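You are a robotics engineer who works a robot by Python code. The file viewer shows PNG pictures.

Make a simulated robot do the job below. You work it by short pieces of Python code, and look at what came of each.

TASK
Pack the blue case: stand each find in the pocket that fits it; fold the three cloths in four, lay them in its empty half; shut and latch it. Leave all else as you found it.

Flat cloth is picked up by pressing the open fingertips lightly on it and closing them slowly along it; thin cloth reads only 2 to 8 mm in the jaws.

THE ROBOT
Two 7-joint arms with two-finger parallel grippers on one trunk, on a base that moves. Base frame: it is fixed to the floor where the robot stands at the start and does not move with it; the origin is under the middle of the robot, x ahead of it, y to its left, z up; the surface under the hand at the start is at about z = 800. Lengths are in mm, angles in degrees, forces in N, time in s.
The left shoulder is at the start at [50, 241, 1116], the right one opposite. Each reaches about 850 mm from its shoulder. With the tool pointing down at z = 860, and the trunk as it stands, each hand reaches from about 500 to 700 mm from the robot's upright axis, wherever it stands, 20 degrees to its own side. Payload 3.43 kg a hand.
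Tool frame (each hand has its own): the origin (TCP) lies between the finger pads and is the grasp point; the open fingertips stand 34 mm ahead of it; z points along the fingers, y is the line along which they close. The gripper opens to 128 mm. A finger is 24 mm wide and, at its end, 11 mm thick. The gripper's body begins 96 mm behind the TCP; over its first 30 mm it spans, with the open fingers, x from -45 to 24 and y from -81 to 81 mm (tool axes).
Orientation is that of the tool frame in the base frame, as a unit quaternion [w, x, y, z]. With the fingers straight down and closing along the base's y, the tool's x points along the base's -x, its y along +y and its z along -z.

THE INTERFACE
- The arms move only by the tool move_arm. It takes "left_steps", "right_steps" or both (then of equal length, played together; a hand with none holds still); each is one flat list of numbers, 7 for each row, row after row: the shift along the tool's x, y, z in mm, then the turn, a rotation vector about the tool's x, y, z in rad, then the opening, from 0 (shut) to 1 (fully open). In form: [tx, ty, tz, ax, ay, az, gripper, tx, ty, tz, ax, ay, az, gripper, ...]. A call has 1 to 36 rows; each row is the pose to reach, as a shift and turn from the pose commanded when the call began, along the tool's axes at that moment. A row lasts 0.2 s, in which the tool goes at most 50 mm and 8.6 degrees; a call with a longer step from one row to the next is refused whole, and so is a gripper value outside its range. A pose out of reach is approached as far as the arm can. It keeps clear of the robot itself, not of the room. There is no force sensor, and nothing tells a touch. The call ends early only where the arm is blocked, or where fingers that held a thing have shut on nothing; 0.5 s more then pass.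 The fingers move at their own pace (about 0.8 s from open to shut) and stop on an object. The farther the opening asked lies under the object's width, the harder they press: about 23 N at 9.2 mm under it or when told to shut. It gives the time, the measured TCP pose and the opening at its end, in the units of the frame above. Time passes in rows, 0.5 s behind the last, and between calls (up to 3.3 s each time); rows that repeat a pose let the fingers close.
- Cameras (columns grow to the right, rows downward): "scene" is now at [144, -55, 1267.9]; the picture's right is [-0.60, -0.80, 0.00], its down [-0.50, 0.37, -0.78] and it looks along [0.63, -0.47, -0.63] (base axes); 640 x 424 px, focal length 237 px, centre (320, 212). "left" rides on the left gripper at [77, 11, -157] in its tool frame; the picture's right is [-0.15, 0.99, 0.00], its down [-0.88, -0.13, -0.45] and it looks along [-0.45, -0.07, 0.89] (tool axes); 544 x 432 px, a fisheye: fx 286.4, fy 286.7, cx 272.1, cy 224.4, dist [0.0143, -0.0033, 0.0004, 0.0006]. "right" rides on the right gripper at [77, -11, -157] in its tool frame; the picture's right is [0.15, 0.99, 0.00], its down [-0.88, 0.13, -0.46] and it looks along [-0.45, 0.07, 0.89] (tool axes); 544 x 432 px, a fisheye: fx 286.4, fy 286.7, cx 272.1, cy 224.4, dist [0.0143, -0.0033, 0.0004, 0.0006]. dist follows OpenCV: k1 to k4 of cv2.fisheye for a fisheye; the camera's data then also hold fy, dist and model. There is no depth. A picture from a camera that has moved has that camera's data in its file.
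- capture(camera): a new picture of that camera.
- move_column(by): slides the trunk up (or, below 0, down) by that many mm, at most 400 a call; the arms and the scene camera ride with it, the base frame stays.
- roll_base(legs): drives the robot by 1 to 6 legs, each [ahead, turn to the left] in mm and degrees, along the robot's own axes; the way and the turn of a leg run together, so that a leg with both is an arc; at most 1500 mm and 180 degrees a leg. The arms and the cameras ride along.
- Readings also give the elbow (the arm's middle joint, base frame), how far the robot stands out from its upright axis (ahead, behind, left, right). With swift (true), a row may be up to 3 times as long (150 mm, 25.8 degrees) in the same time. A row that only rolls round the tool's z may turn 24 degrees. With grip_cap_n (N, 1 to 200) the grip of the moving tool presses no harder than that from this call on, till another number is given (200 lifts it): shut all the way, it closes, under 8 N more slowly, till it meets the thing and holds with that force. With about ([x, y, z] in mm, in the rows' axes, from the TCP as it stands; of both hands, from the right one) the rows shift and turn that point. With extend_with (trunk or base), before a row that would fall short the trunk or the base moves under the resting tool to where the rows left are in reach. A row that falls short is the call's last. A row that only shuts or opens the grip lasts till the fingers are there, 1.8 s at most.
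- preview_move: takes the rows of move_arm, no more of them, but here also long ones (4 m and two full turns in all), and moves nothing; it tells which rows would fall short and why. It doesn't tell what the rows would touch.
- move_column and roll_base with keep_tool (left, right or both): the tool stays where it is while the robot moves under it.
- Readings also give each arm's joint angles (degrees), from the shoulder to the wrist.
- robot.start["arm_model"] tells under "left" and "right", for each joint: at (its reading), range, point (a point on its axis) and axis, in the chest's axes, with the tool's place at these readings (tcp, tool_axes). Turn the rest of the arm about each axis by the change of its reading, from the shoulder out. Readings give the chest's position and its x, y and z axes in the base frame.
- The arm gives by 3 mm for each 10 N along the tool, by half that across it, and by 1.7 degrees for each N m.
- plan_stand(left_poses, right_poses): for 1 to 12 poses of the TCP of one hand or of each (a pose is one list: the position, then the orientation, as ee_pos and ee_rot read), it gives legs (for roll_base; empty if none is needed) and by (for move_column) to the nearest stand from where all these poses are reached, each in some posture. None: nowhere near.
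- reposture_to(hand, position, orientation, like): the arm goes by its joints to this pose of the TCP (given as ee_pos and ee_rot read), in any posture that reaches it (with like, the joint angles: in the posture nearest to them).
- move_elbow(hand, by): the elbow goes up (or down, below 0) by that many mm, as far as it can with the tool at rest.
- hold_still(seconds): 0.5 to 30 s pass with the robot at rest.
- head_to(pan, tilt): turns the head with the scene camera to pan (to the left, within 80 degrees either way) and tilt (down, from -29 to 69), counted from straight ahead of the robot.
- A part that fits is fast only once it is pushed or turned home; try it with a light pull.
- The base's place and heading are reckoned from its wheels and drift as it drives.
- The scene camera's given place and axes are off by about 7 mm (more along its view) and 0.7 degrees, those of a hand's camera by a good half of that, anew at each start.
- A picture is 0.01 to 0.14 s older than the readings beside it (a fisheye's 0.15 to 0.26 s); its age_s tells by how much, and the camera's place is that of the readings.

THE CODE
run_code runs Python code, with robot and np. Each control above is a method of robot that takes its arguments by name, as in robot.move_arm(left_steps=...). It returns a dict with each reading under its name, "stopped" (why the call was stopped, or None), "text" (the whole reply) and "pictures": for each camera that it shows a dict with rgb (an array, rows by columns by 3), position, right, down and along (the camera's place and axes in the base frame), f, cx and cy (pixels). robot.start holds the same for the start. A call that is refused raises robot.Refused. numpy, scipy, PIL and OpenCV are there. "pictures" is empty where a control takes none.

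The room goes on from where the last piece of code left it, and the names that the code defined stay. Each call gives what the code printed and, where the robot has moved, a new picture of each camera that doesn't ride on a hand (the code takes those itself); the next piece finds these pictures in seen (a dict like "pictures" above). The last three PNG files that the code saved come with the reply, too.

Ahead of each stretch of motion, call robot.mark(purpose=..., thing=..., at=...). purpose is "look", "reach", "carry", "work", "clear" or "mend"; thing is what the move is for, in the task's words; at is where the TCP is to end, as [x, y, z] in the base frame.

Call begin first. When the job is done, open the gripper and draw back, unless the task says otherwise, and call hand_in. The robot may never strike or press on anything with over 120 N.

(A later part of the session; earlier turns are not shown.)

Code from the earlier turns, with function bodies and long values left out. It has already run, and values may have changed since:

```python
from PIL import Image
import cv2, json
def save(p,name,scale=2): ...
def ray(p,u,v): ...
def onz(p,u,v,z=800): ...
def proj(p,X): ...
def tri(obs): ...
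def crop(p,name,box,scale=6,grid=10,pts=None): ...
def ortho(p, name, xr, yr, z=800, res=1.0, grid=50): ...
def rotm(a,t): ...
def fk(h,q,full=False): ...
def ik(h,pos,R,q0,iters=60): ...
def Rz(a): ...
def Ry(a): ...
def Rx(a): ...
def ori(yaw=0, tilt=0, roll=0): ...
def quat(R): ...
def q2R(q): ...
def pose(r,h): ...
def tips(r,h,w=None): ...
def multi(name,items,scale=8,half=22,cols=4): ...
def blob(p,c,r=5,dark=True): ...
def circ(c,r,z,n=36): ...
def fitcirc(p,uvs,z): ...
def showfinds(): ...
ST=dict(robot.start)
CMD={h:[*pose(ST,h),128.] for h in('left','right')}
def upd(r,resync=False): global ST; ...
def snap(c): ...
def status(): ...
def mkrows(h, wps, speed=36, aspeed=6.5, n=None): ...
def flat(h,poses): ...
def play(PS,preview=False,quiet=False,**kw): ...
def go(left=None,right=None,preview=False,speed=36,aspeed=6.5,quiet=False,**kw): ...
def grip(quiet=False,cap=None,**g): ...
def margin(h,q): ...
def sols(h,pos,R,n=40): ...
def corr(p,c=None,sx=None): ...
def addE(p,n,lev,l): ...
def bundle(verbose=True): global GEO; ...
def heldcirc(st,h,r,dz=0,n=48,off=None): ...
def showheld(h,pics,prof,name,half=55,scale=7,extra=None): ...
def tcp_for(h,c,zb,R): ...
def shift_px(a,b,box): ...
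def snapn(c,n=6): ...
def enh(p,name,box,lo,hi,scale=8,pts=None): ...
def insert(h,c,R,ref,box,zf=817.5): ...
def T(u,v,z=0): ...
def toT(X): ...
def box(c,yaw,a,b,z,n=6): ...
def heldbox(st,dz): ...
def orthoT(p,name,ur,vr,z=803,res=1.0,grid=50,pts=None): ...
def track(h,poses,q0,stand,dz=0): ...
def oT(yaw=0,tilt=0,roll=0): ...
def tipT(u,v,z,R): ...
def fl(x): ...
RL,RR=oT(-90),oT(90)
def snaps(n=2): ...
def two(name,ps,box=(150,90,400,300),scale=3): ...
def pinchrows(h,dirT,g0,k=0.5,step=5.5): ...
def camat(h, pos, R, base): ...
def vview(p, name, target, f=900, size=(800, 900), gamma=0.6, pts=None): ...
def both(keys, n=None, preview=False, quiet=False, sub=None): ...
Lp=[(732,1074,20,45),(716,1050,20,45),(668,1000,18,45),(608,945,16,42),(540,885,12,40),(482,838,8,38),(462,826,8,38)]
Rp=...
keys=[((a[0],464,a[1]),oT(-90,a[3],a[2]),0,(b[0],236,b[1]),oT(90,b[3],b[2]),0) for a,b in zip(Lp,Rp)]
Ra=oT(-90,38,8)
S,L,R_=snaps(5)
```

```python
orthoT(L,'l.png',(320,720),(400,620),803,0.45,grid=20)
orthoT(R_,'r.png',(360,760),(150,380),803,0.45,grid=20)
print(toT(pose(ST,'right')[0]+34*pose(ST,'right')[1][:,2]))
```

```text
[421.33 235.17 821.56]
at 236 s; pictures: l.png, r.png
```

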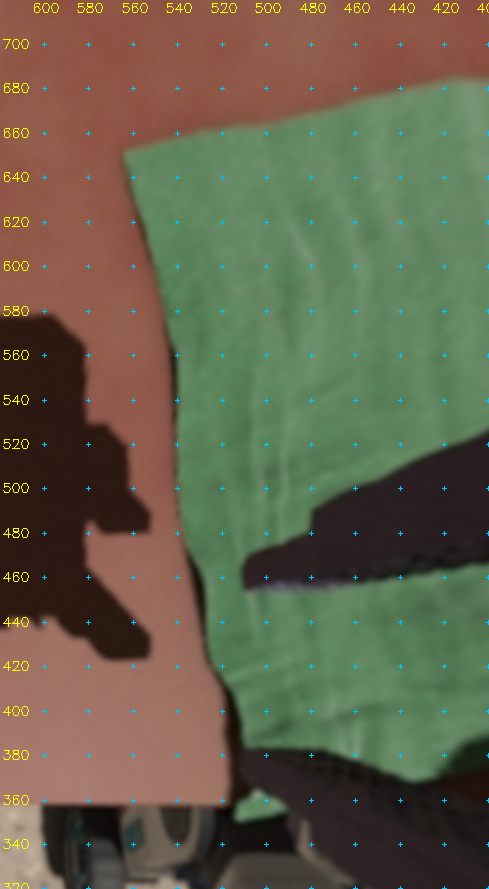

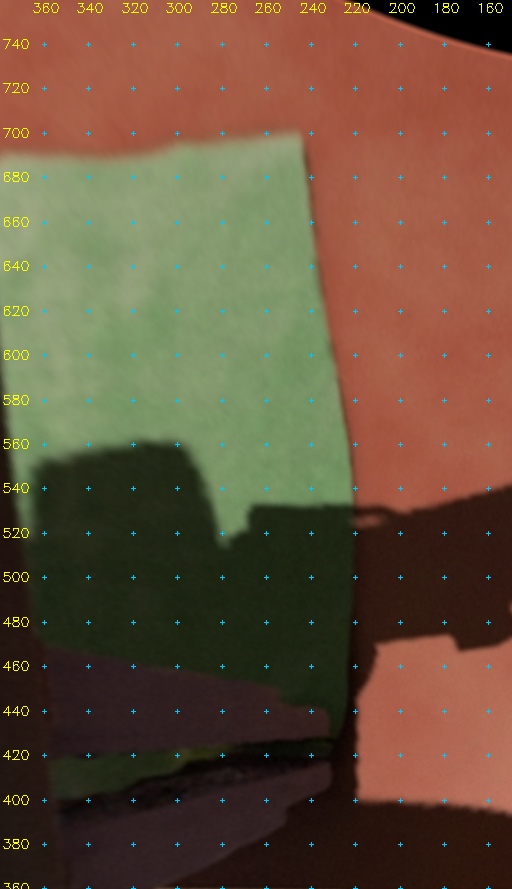

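```python
a=8.5;et=np.array([np.cos(np.radians(a)),np.sin(np.radians(a))]);es=np.array([-et[1],et[0]])
RLa=oT(-90+a);RRa=oT(90+a)
pp=tipT(386,498,799.5,RLa)
r=go(left=[(tipT(390,503,830,RLa),RLa,38),(pp,RLa,38,12)],preview=True)
if 'every row' in r['text']:
    robot.mark(purpose='reach',thing='green cloth',at=fl(pp))
    go(left=[(tipT(390,503,830,RLa),RLa,38),(pp,RLa,38,12)],quiet=True)
    robot.mark(purpose='work',thing='green cloth',at=fl(tipT(402,501,799.5,RLa)))
    play({'left':pinchrows('left',(et[0],et[1],0),38)})
    S,L,R_=snaps(4)
    two('l.png',[L],(120,60,440,330),3)
```

```text
6 rows; every row is in reach
!! t: 239.7
left_ee_pos: [478.3, 426.0, 835.4]
left_ee_rot: [-0.002, 0.714, 0.7, -0.001]
left_width: 4.6
left_joint angles: [71.0, 83.7, -81.9, 141.4, 80.4, -85.1, -22.3]
left_elbow: [354.0, 697.0, 1101.0]
right_ee_pos: [449.5, 158.5, 855.1]
right_ee_rot: [0.091, -0.64, 0.763, -0.001]
right_width: 9.6
right_joint angles: [79.7, 11.7, -87.8, 121.9, 72.5, -90.0, 18.2]
right_elbow: [442.0, -167.0, 1062.0]
left joints allow a turn about the tool's z of: [150.0, -190.0]
trunk travel left (down, up): [-288.0, 114.0]
robot x, y, heading: [148.5, 176.6, -11.1]
stands out: [420.0, 280.0, 610.0, 340.0]
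chest position: [149.6, 179.1, 1116.2]
chest axes: [[0.9818, -0.19, 0.0001], [0.19, 0.9818, 0.0001], [-0.0001, -0.0001, 1.0]]
head pan, tilt: [10.0, 52.0]
stopped in row 6 (left hand): the held thing left the tool; the commanded pose is now the measured one
left [478.3 426.  835.4] err [0. 0. 0.] ang 0.0 w 4.6 q [71.0, 83.7, -81.9, 141.4, 80.4, -85.1, -22.3] elb [354.0, 697.0, 1101.0]
right [449.5 158.5 855.1] err [0. 0. 0.] ang 0.0 w 9.6 q [79.7, 11.7, -87.8, 121.9, 72.5, -90.0, 18.2] elb [442.0, -167.0, 1062.0]
t 239.7 base [148.5, 176.6, -11.1] chest [149.6, 179.1, 1116.2] stopped stopped in row 6 (left hand): the held thing left the tool; the commanded pose is now the measured one
at 240 s; pictures: scene, l.png
```

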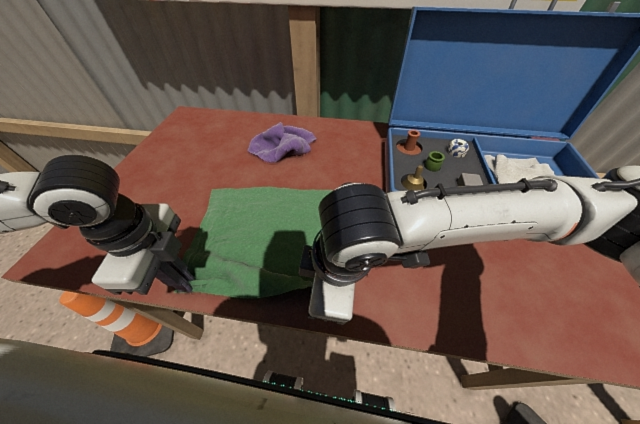

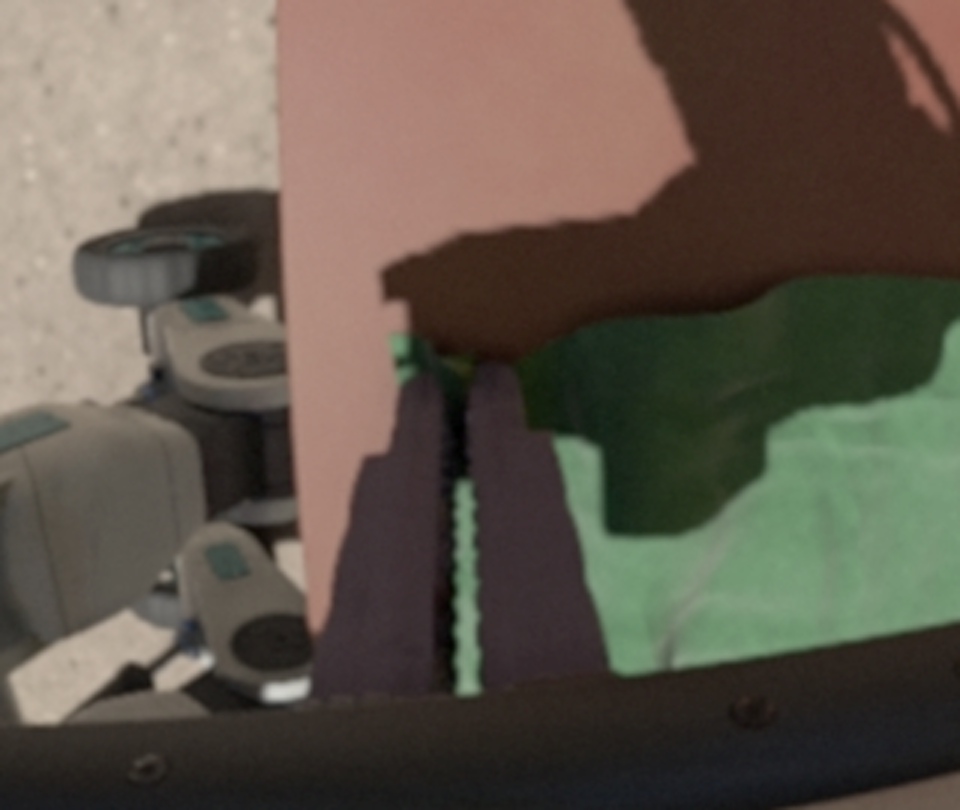

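```python
print(CMD['left'][2],CMD['right'][2])
S,L,R_=snaps(10)
im=L['rgb'][140:250,220:340].astype(float);im=(255*(im/160).clip(0,1)**0.55).astype(np.uint8)
Image.fromarray(cv2.resize(im,None,fx=8,fy=8,interpolation=cv2.INTER_CUBIC)).save('l.png')
VS2=vview(S,'s.png',T(410,480,810),f=2600,size=(900,700),gamma=0.55)
```

```text
0.0 0.0
at 240 s; pictures: l.png, s.png
```

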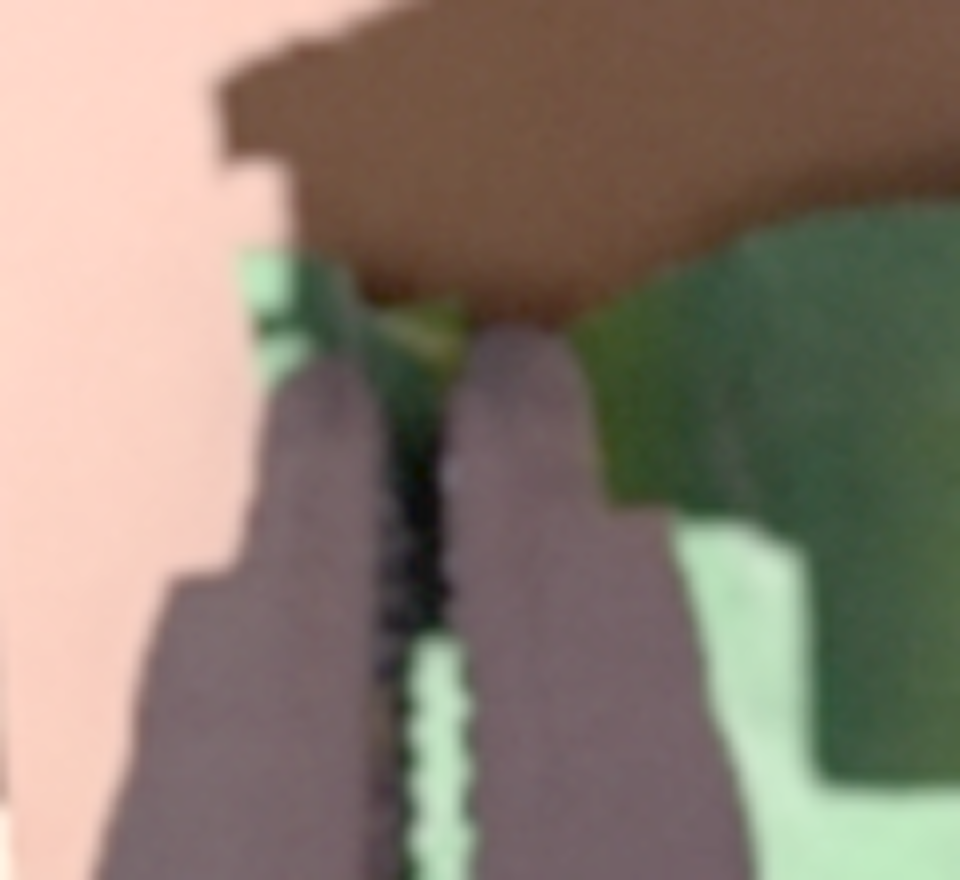

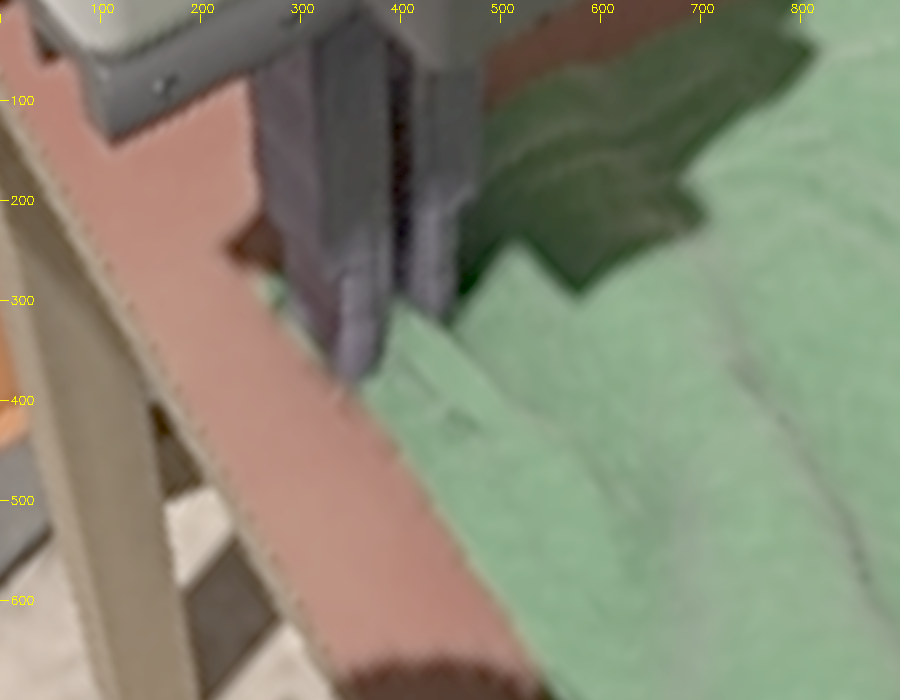

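```python
p,R,_=CMD['left']
play({'left':[(p+[0,0,-1.2],R,0)]*2})
FL=np.array([652,564.]);FR=np.array([700,244.])
def PL(t,z,o=29): q=FL+t*et-o*es;return (q[0],q[1],z)
def PR(t,z,o=9): q=FR+t*et+o*es;return (q[0],q[1],z)
print(PL(-258,801),PR(-279,822),toT(p))
robot.mark(purpose='work',thing='green cloth',at=fl(tipT(*PL(-60,820),RLa)))
both([(PL(-250,818,26),RLa,0,PR(-270,832,30),oT(92,6,-5),0),(PL(-228,845,26),RLa,0,PR(-245,853,25),oT(95,4,-3),0)],sub=18)
S,L,R_=snaps(4)
two('l.png',[L,R_],(120,60,440,330),2.5)
VS2=vview(S,'s.png',T(450,440,830),f=1400,size=(900,700),gamma=0.55)
```

```text
left [478.3 426.  835.2] err [0. 0. 1.] ang 0.1 w 2.0 q [71.0, 83.7, -81.9, 141.4, 80.3, -85.1, -22.3] elb [354.0, 697.0, 1101.0]
right [449.5 158.5 855.1] err [0. 0. 0.] ang 0.0 w 9.6 q [79.7, 11.7, -87.8, 121.9, 72.5, -90.0, 18.2] elb [442.0, -167.0, 1062.0]
t 240.3 base [148.4, 176.6, -11.1] chest [149.5, 179.0, 1116.3] stopped None
(np.float64(401.1203801753842), np.float64(497.1837118910649), 801) (np.float64(422.7342894218587), np.float64(211.6623170650959), 822) [401.43 499.1  835.4 ]
left [507.7 426.8 878.8] err [-0.03  0.16 -0.2 ] ang 0.3 w 2.0 q [76.4, 81.1, -76.0, 136.2, 89.1, -92.1, -25.4] elb [367.0, 691.0, 1105.0]
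right [484.1 152.3 886.9] err [-0.09  0.13  0.03] ang 0.2 w 9.6 q [83.7, 10.3, -83.4, 111.4, 82.7, -93.5, 3.8] elb [447.0, -161.0, 1085.0]
t 241.6 base [148.4, 176.6, -11.1] chest [149.6, 179.0, 1116.3] stopped None
at 242 s; pictures: scene, l.png, s.png
```

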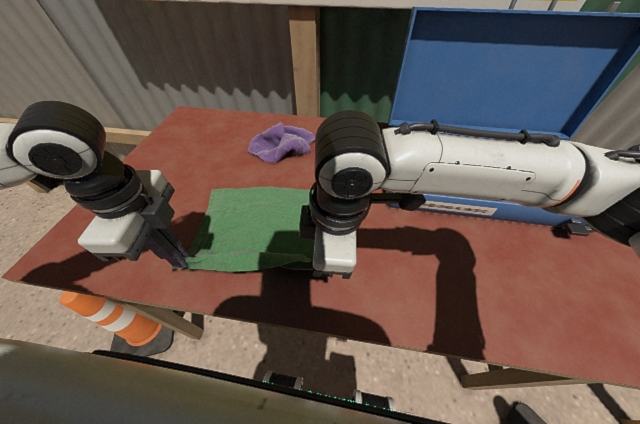

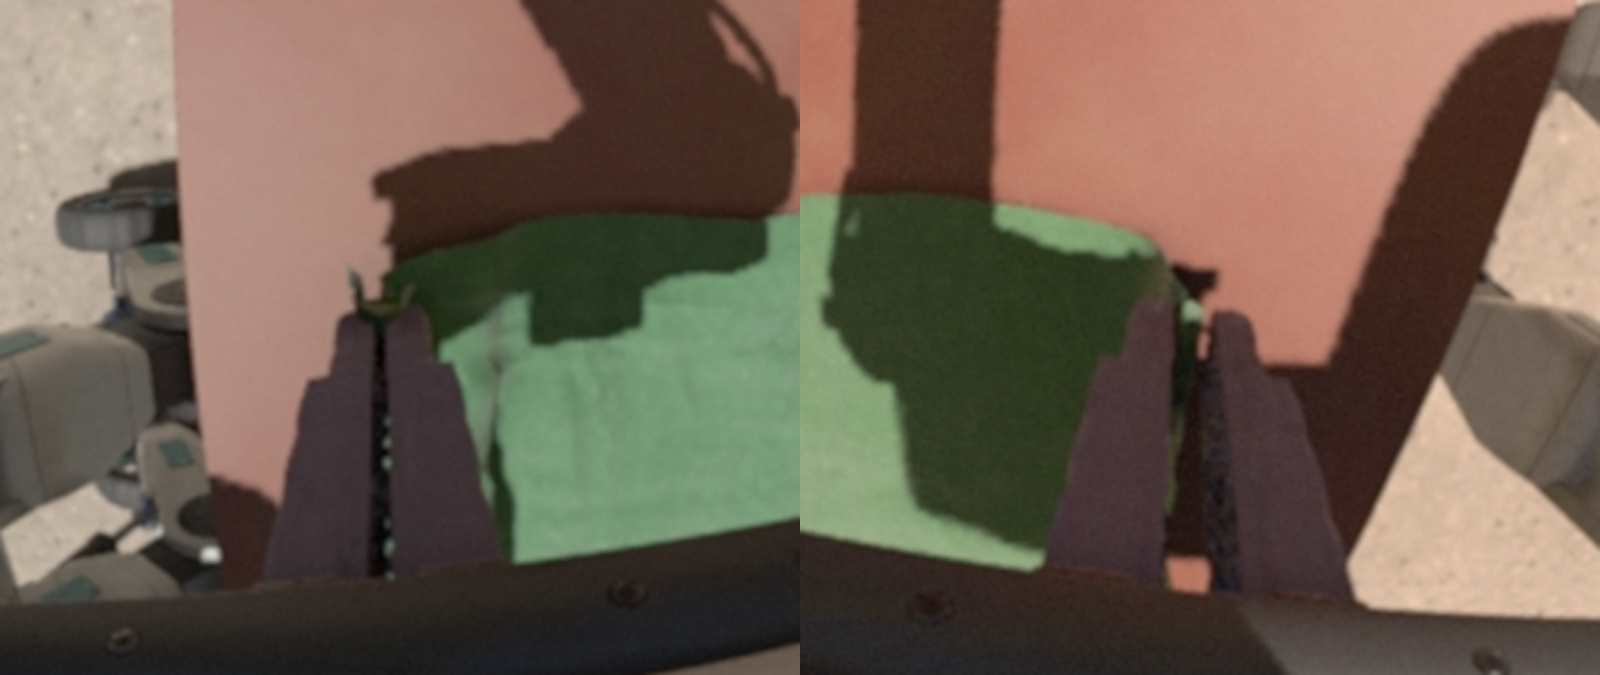

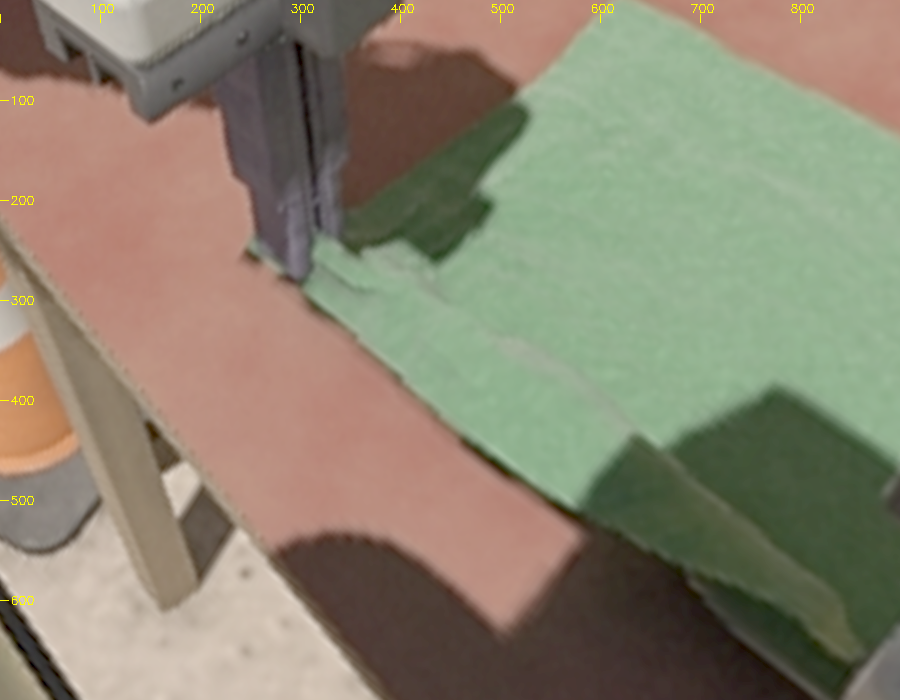

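```python
keys=[(PL(-195,882,27),RLa,0,PR(-203,898,18),RRa,0),
      (PL(-160,912,28),RLa,0,PR(-158,926,13),RRa,0),
      (PL(-114,893,29),RLa,0,PR(-105,903,11),RRa,0),
      (PL(-77,852,29),RLa,0,PR(-64,857,10),RRa,0),
      (PL(-58,820,29),RLa,0,PR(-46,820,10),RRa,0)]
r=both(keys,sub=24,preview=True)
if 'every row' in r['text']:
    both(keys,sub=24)
    S,L,R_=snaps(4)
    orthoT(L,'l.png',(440,720),(400,620),803,0.4,grid=20)
    orthoT(R_,'r.png',(480,760),(170,390),803,0.4,grid=20)
```

```text
gap [275, 277, 279, 281, 282, 283, 283, 284, 284, 284, 284, 284]
12 rows; every row is in reach
left [677.6 420.8 854. ] err [-0.05  0.13 -0.  ] ang 0.2 w 2.0 q [77.9, 60.0, -78.3, 97.2, 84.2, -91.8, -43.8] elb [460.0, 628.0, 1082.0]
right [685.1 136.1 854.2] err [0.25 0.18 0.2 ] ang 0.4 w 9.6 q [84.7, -7.1, -85.0, 50.5, 82.3, -90.6, -42.8] elb [462.0, -68.0, 1088.0]
t 245.0 base [148.4, 176.6, -11.1] chest [149.6, 179.1, 1114.1] stopped None
at 245 s; pictures: scene, l.png, r.png
```

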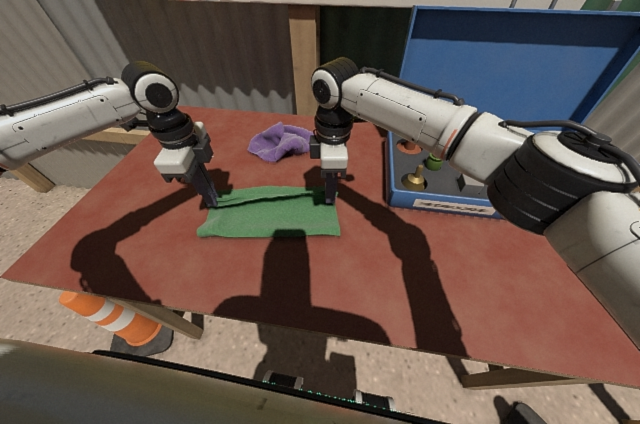

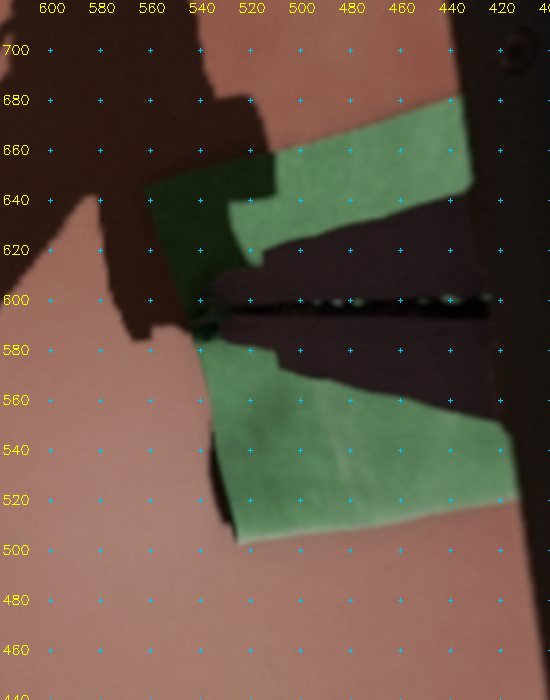

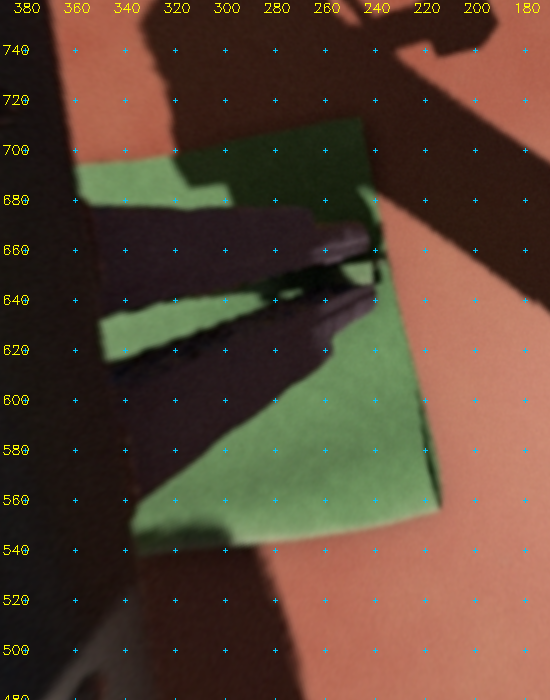

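```python
pl=lambda t,z:tipT(*PL(t,z,29),RLa); pr=lambda t,z:tipT(*PR(t,z,10),RRa)
robot.mark(purpose='clear',thing='green cloth',at=fl(pl(-34,860)))
rowsL=[(pl(-58,820),RLa,0),(pl(-58,819),RLa,0),(pl(-54,818),RLa,9),(pl(-50,818),RLa,16),(pl(-43,818),RLa,27),(pl(-36,818),RLa,38),(pl(-35,830),RLa,40),(pl(-34,860),RLa,44)]
rowsR=[(pr(-38,820),RRa,0),(pr(-32,819),RRa,0),(pr(-29,818),RRa,14),(pr(-24,818),RRa,22),(pr(-17,818),RRa,32),(pr(-10,818),RRa,42),(pr(-9,830),RRa,44),(pr(-8,860),RRa,46)]
play({'left':rowsL,'right':rowsR})
S,L,R_=snaps(4)
orthoT(L,'l.png',(440,720),(400,620),804,0.4,grid=20)
orthoT(R_,'r.png',(480,760),(170,390),804,0.4,grid=20)
orthoT(S,'s.png',(440,780),(170,620),805,0.5,grid=20)
```

```text
!! t: 247.2
left_ee_pos: [701.4, 420.6, 864.7]
left_ee_rot: [0.001, 0.714, 0.7, -0.001]
left_width: 40.6
left_joint angles: [79.3, 56.7, -77.5, 90.7, 84.3, -93.5, -47.0]
left_elbow: [472.0, 615.0, 1084.0]
right_ee_pos: [720.8, 136.1, 853.3]
right_ee_rot: [-0.001, -0.701, 0.713, 0.001]
right_width: 44.8
right_joint angles: [85.8, -18.3, -84.2, 25.1, 81.9, -89.5, -56.7]
right_elbow: [457.0, -8.0, 1095.0]
right hand out of reach, approached as far as the arm can: row 7 (row 7: the arm would meet the robot's body; short by 11.0 mm and 0.0 degrees)
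left joints allow a turn about the tool's z of: [120.0, -220.0]
right joints allow a turn about the tool's z of: [0.0, -110.0]
trunk travel left (down, up): [-288.0, 114.0]
robot x, y, heading: [148.4, 176.6, -11.1]
stands out: [640.0, 280.0, 560.0, 300.0]
chest position: [149.6, 179.1, 1114.1]
chest axes: [[0.9818, -0.19, 0.0], [0.19, 0.9818, 0.0], [0.0, 0.0, 1.0]]
head pan, tilt: [10.0, 52.0]
left [701.4 420.6 864.7] err [0. 0. 0.] ang 0.0 w 40.6 q [79.3, 56.7, -77.5, 90.7, 84.3, -93.5, -47.0] elb [472.0, 615.0, 1084.0]
right [720.8 136.1 853.3] err [0. 0. 0.] ang 0.0 w 44.8 q [85.8, -18.3, -84.2, 25.1, 81.9, -89.5, -56.7] elb [457.0, -8.0, 1095.0]
t 247.2 base [148.4, 176.6, -11.1] chest [149.6, 179.1, 1114.1] stopped None
at 247 s; pictures: scene, l.png, r.png, s.png
```

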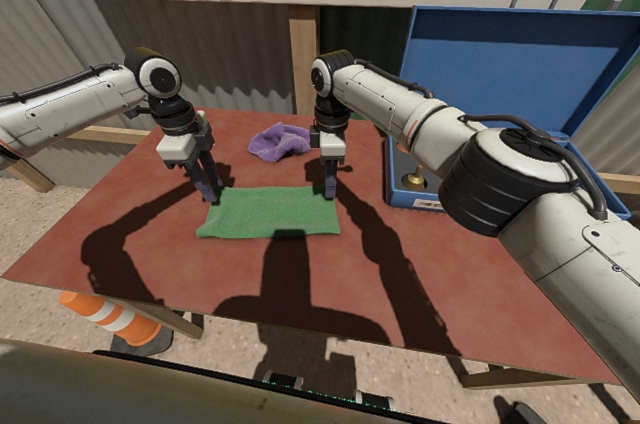

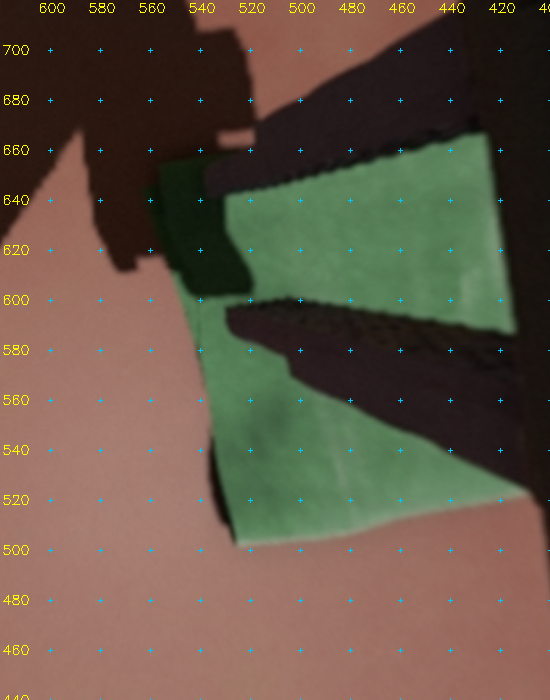

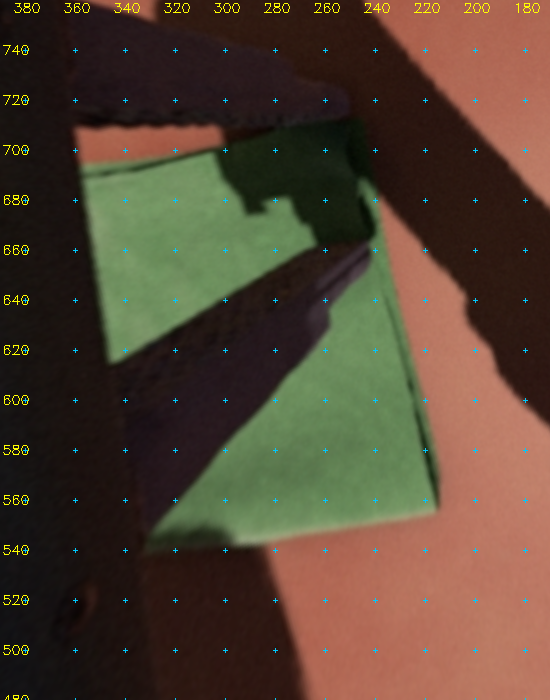

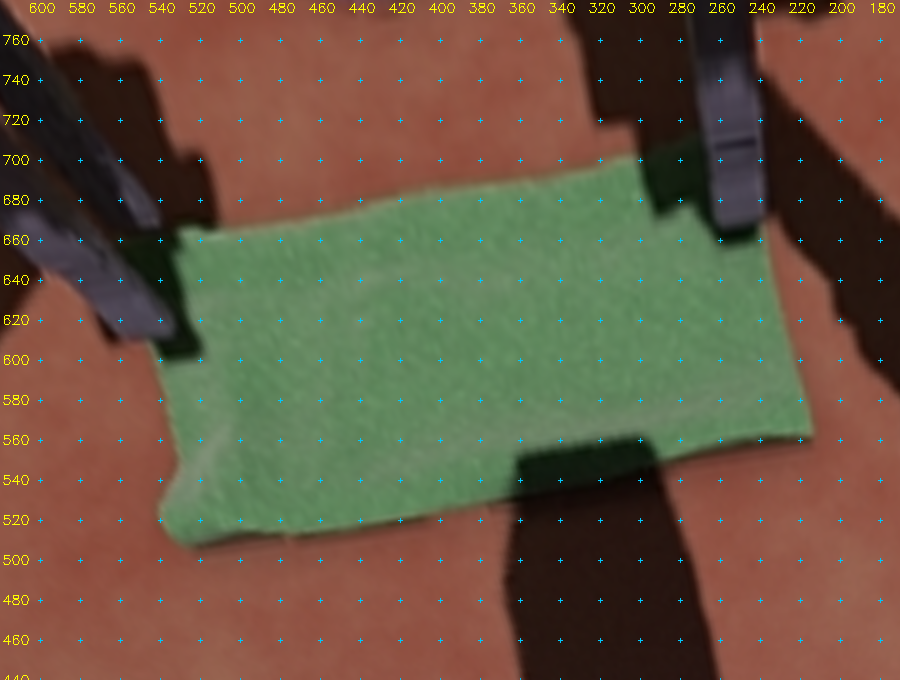

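```python
CMD['left'][2]=40.6;CMD['right'][2]=44.8
a2=10.5;RL2=oT(a2)
Wl=[(tipT(612,522,862,oT(-70)),oT(-70),48),(tipT(590,505,866,oT(-25)),oT(-25),60),(tipT(586,505,848,RL2),RL2,66)]
Wr=[(tipT(665,225,850,oT(96,4,-4)),oT(96,4,-4),46),(tipT(610,130,910,oT(62,3,0)),oT(62,3,0),52),(tipT(560,-10,945,oT(15)),oT(15),58)]
r=go(left=Wl,right=Wr,preview=True)
if 'every row' in r['text']:
    robot.mark(purpose='reach',thing='green cloth',at=fl(tipT(586,505,799,RL2)))
    go(left=Wl,right=Wr)
    S,L,R_=snaps(8)
    orthoT(L,'l.png',(480,690),(430,590),803,0.25,grid=20)
    orthoT(S,'s.png',(440,780),(170,620),805,0.5,grid=20)
```

```text
15 rows; every row is in reach
left [661.2 401.1 881.6] err [-0.11 -0.26 -0.4 ] ang 0.4 w 66.6 q [77.8, 58.8, -73.8, 101.5, 84.8, -97.2, 53.4] elb [464.0, 624.0, 1083.0]
right [ 549.7 -102.6  978.9] err [-0.97 -0.31 -0.1 ] ang 0.5 w 56.8 q [96.2, 44.6, -79.8, 103.4, 97.8, -102.7, 43.5] elb [343.0, -311.0, 1144.0]
t 251.0 base [148.4, 176.6, -11.1] chest [149.6, 179.1, 1115.3] stopped None
at 251 s; pictures: scene, l.png, s.png
```

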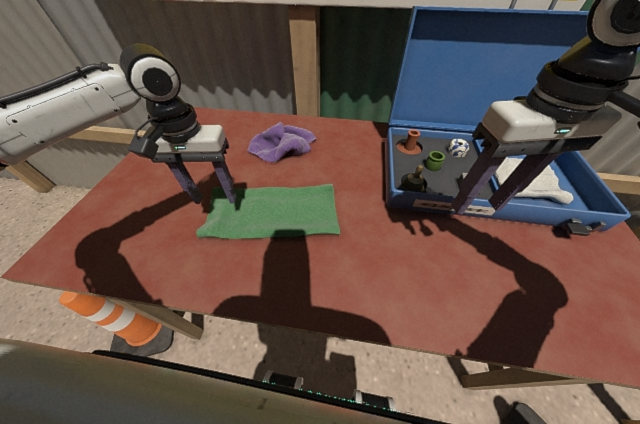

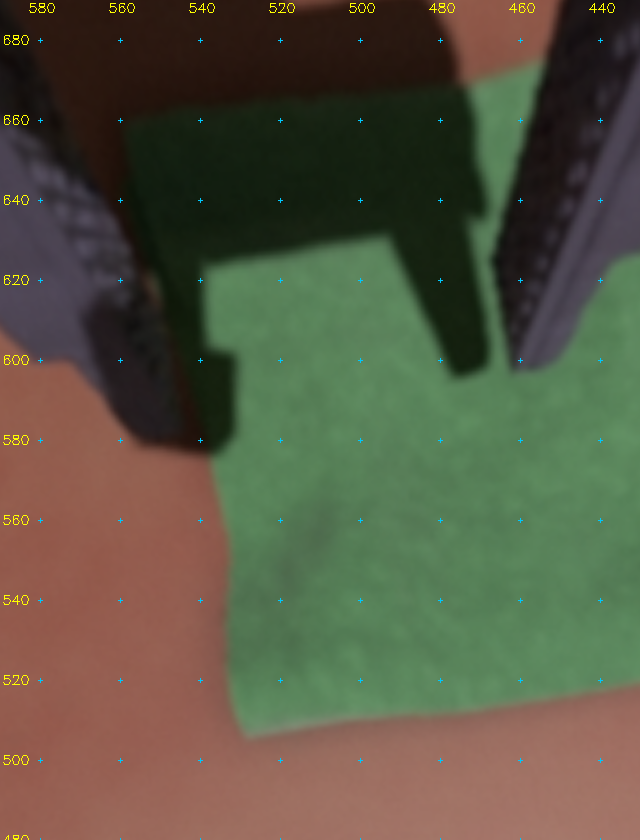

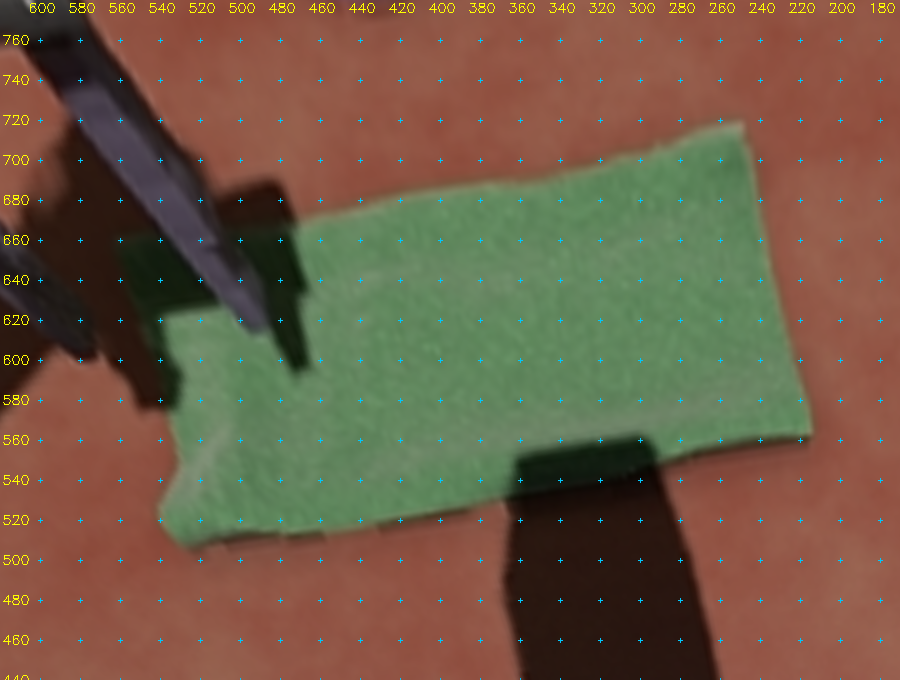

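```python
S,L,R_=snaps(16)
im=orthoT(L,None,(540,680),(510,580),803,0.16,grid=0).astype(float)
g=cv2.GaussianBlur(im,(0,0),2.0)
a=(255*(g/60).clip(0,1)**0.8).astype(np.uint8);b=(255*(g/180).clip(0,1)**1.2).astype(np.uint8)
o=np.hstack([a,b]).copy()
for u in range(560,680,20):
    for v in range(520,580,10):
        for k in (0,a.shape[1]): cv2.drawMarker(o,(k+int((580-v)/0.16),int((680-u)/0.16)),(0,200,255),cv2.MARKER_CROSS,5,1)
    cv2.putText(o,str(u),(2,int((680-u)/0.16)+4),0,0.45,(255,255,0),1)
for v in range(520,580,10): cv2.putText(o,str(v),(int((580-v)/0.16)-12,12),0,0.45,(255,255,0),1)
Image.fromarray(o).save('l.png')
```

```text
at 251 s; pictures: l.png
```

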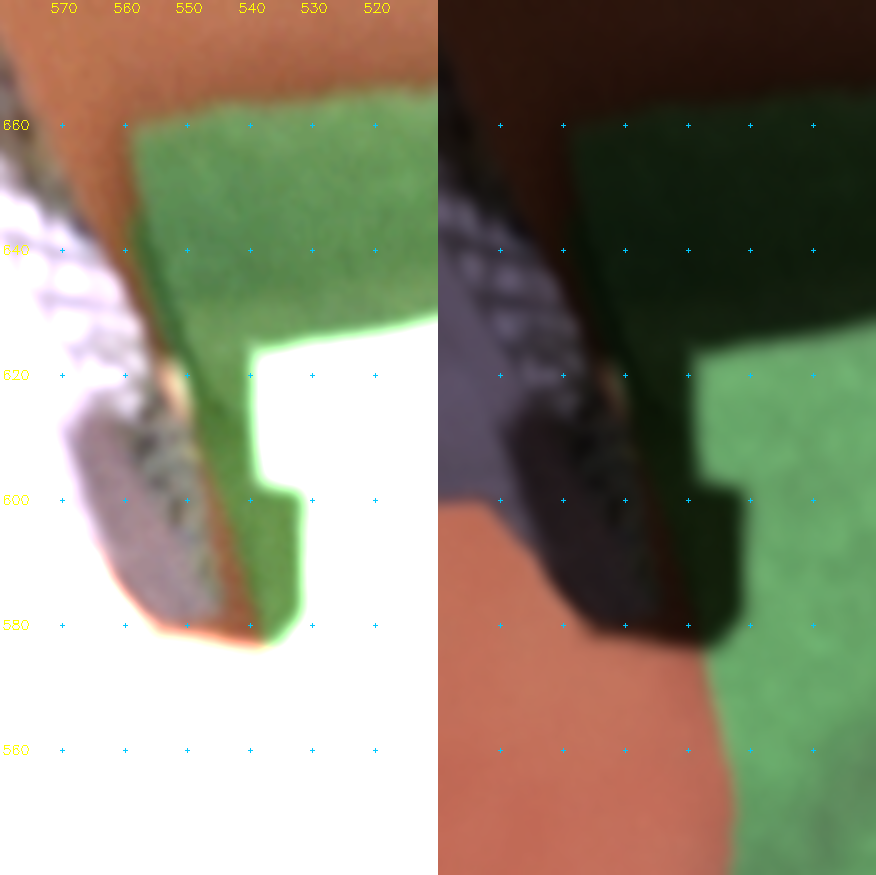

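```python
a3=13;es3=np.array([-np.sin(np.radians(a3)),np.cos(np.radians(a3))])
RL3=oT(a3,0,-0.8);c=np.array([590,543.5])-33*es3
pp=tipT(c[0],c[1],798.5,RL3)
go(left=[(tipT(c[0],c[1],818,RL3),RL3,66,26),(pp,RL3,66,10)])
robot.mark(purpose='work',thing='green cloth',at=fl(pp+T(*(-31*es3),0)))
play({'left':pinchrows('left',(-es3[0],-es3[1],0),66,step=7)})
S,L,R_=snaps(4)
two('l.png',[L],(150,60,420,330),3)
VS2=vview(S,'s.png',T(600,480,815),f=2200,size=(900,700),gamma=0.6)
```

```text
left [673.5 406.  835.2] err [-0.1 -0.2  2.7] ang 0.5 w 64.0 q [74.0, 58.4, -76.9, 97.7, 81.9, -90.1, 53.1] elb [463.0, 622.0, 1071.0]
right [ 549.4 -102.7  978.9] err [-1.27 -0.41 -0.1 ] ang 0.5 w 56.8 q [96.1, 44.6, -79.9, 103.4, 97.7, -102.6, 43.5] elb [343.0, -311.0, 1145.0]
t 252.4 base [148.4, 176.6, -11.1] chest [149.1, 179.0, 1116.4] stopped None
left [676.1 376.2 835.2] err [0.61 0.94 2.7 ] ang 0.5 w 3.2 q [74.1, 54.1, -76.8, 97.1, 81.0, -90.8, 56.6] elb [478.0, 605.0, 1067.0]
right [ 549.5 -102.6  979.1] err [-1.17 -0.31  0.1 ] ang 0.5 w 56.8 q [96.1, 44.5, -79.9, 103.4, 97.7, -102.6, 43.5] elb [343.0, -311.0, 1145.0]
t 254.9 base [148.4, 176.6, -11.1] chest [149.1, 179.0, 1116.4] stopped None
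at 255 s; pictures: scene, l.png, s.png
```

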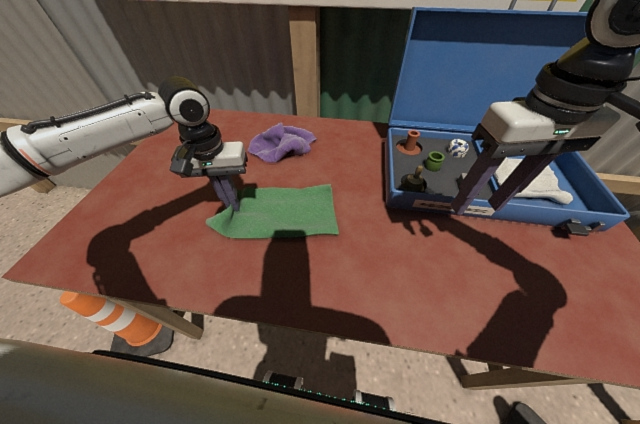

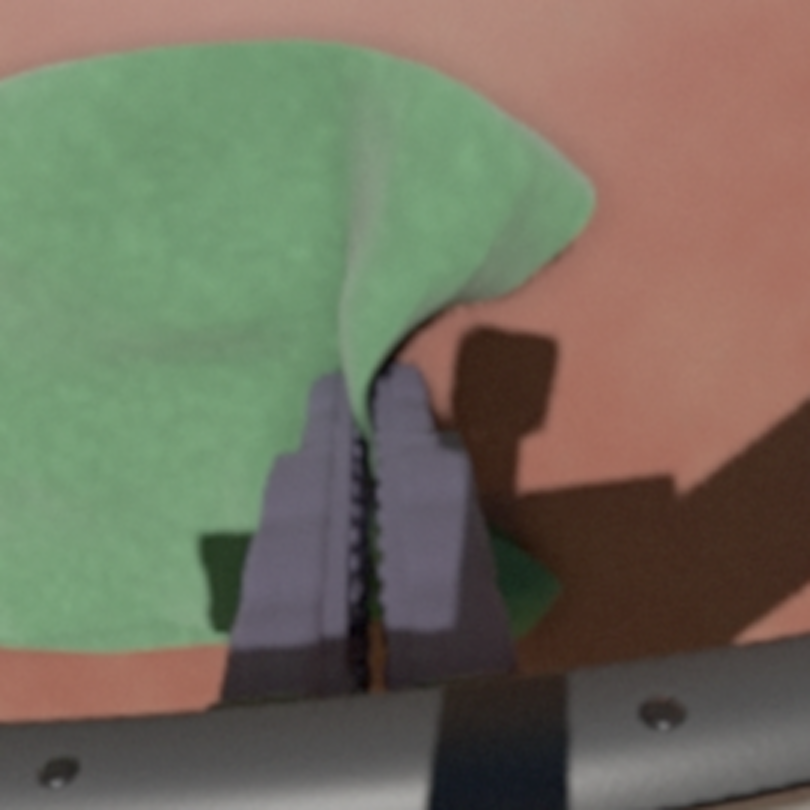

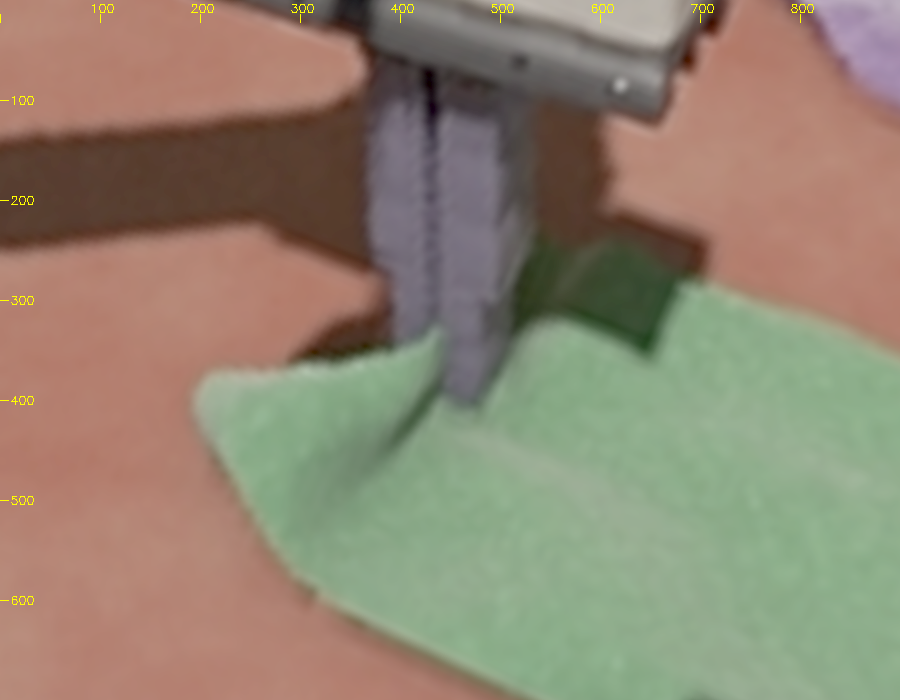

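```python
p,R,_=CMD['left'];t0=toT(p+34*R[:,2]);print(t0)
RL4=oT(a2)
go(left=[(tipT(t0[0],t0[1],815,RL3),RL3,0,14),(tipT(t0[0]+1,t0[1]-8,890,RL4),RL4,0,24)])
S,L,R_=snaps(4)
two('l.png',[L],(130,40,420,330),3)
VS2=vview(S,'s.png',T(600,460,850),f=1700,size=(900,700),gamma=0.6)
```

```text
[604.4  481.14 798.5 ]
left [675.3 367.  922.6] err [ 0.12  0.27 -1.4 ] ang 0.3 w 3.2 q [84.0, 52.1, -74.1, 96.9, 87.5, -101.7, 56.0] elb [490.0, 596.0, 1099.0]
right [ 549.9 -102.4  979. ] err [-0.77 -0.11  0.  ] ang 0.5 w 56.8 q [96.2, 44.5, -79.8, 103.4, 97.8, -102.7, 43.4] elb [343.0, -311.0, 1144.0]
t 256.9 base [148.4, 176.6, -11.1] chest [149.7, 179.2, 1115.5] stopped None
at 257 s; pictures: scene, l.png, s.png
```

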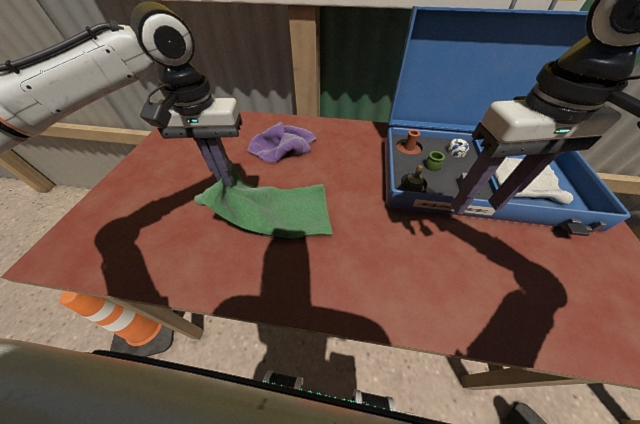

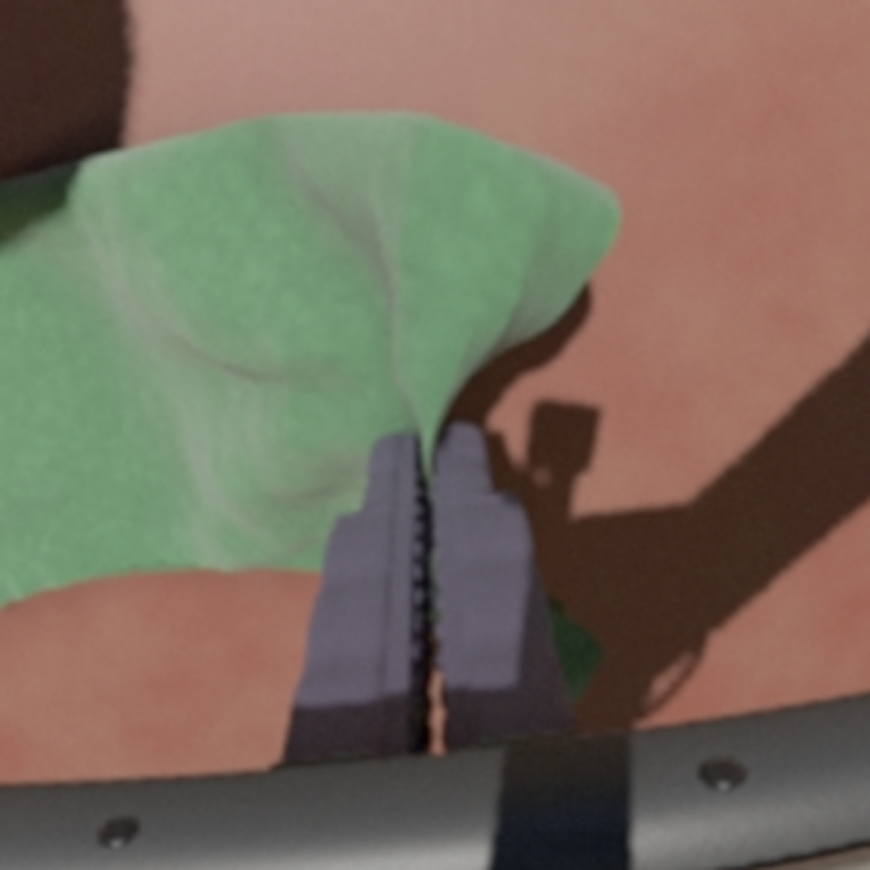

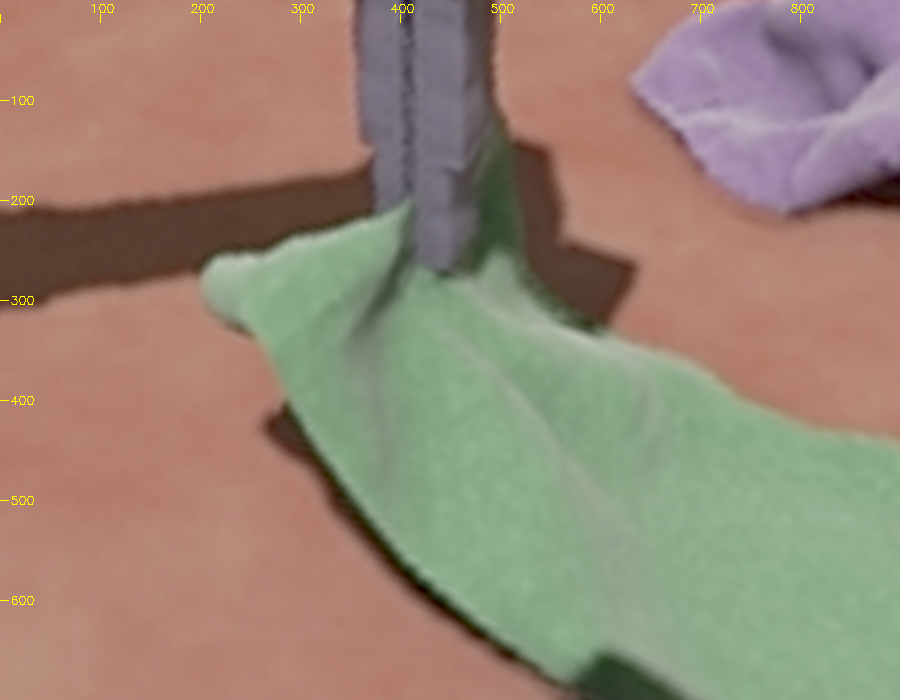

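```python
RL5=oT(0,3)
go(left=[(tipT(609,455,980,oT(6,1)),oT(6,1),0,30),(tipT(615,450,1078,RL5),RL5,0,26)])
S,L,R_=snaps(4)
two('l.png',[L],(130,20,420,330),3)
VS2=vview(S,'s.png',T(610,450,940),f=1200,size=(700,900),gamma=0.6)
```

```text
left [ 678.8  342.  1110.8] err [-0.28 -0.62 -1.15] ang 0.4 w 3.2 q [121.9, 42.5, -95.3, 82.5, 109.3, -107.0, 43.6] elb [484.0, 558.0, 1242.0]
right [ 549.9 -102.5  978.9] err [-0.77 -0.21 -0.1 ] ang 0.5 w 56.8 q [96.2, 44.5, -79.8, 103.4, 97.7, -102.7, 43.4] elb [343.0, -311.0, 1145.0]
t 258.8 base [148.4, 176.6, -11.1] chest [149.7, 179.2, 1115.7] stopped None
at 260 s; pictures: scene, l.png, s.png
```

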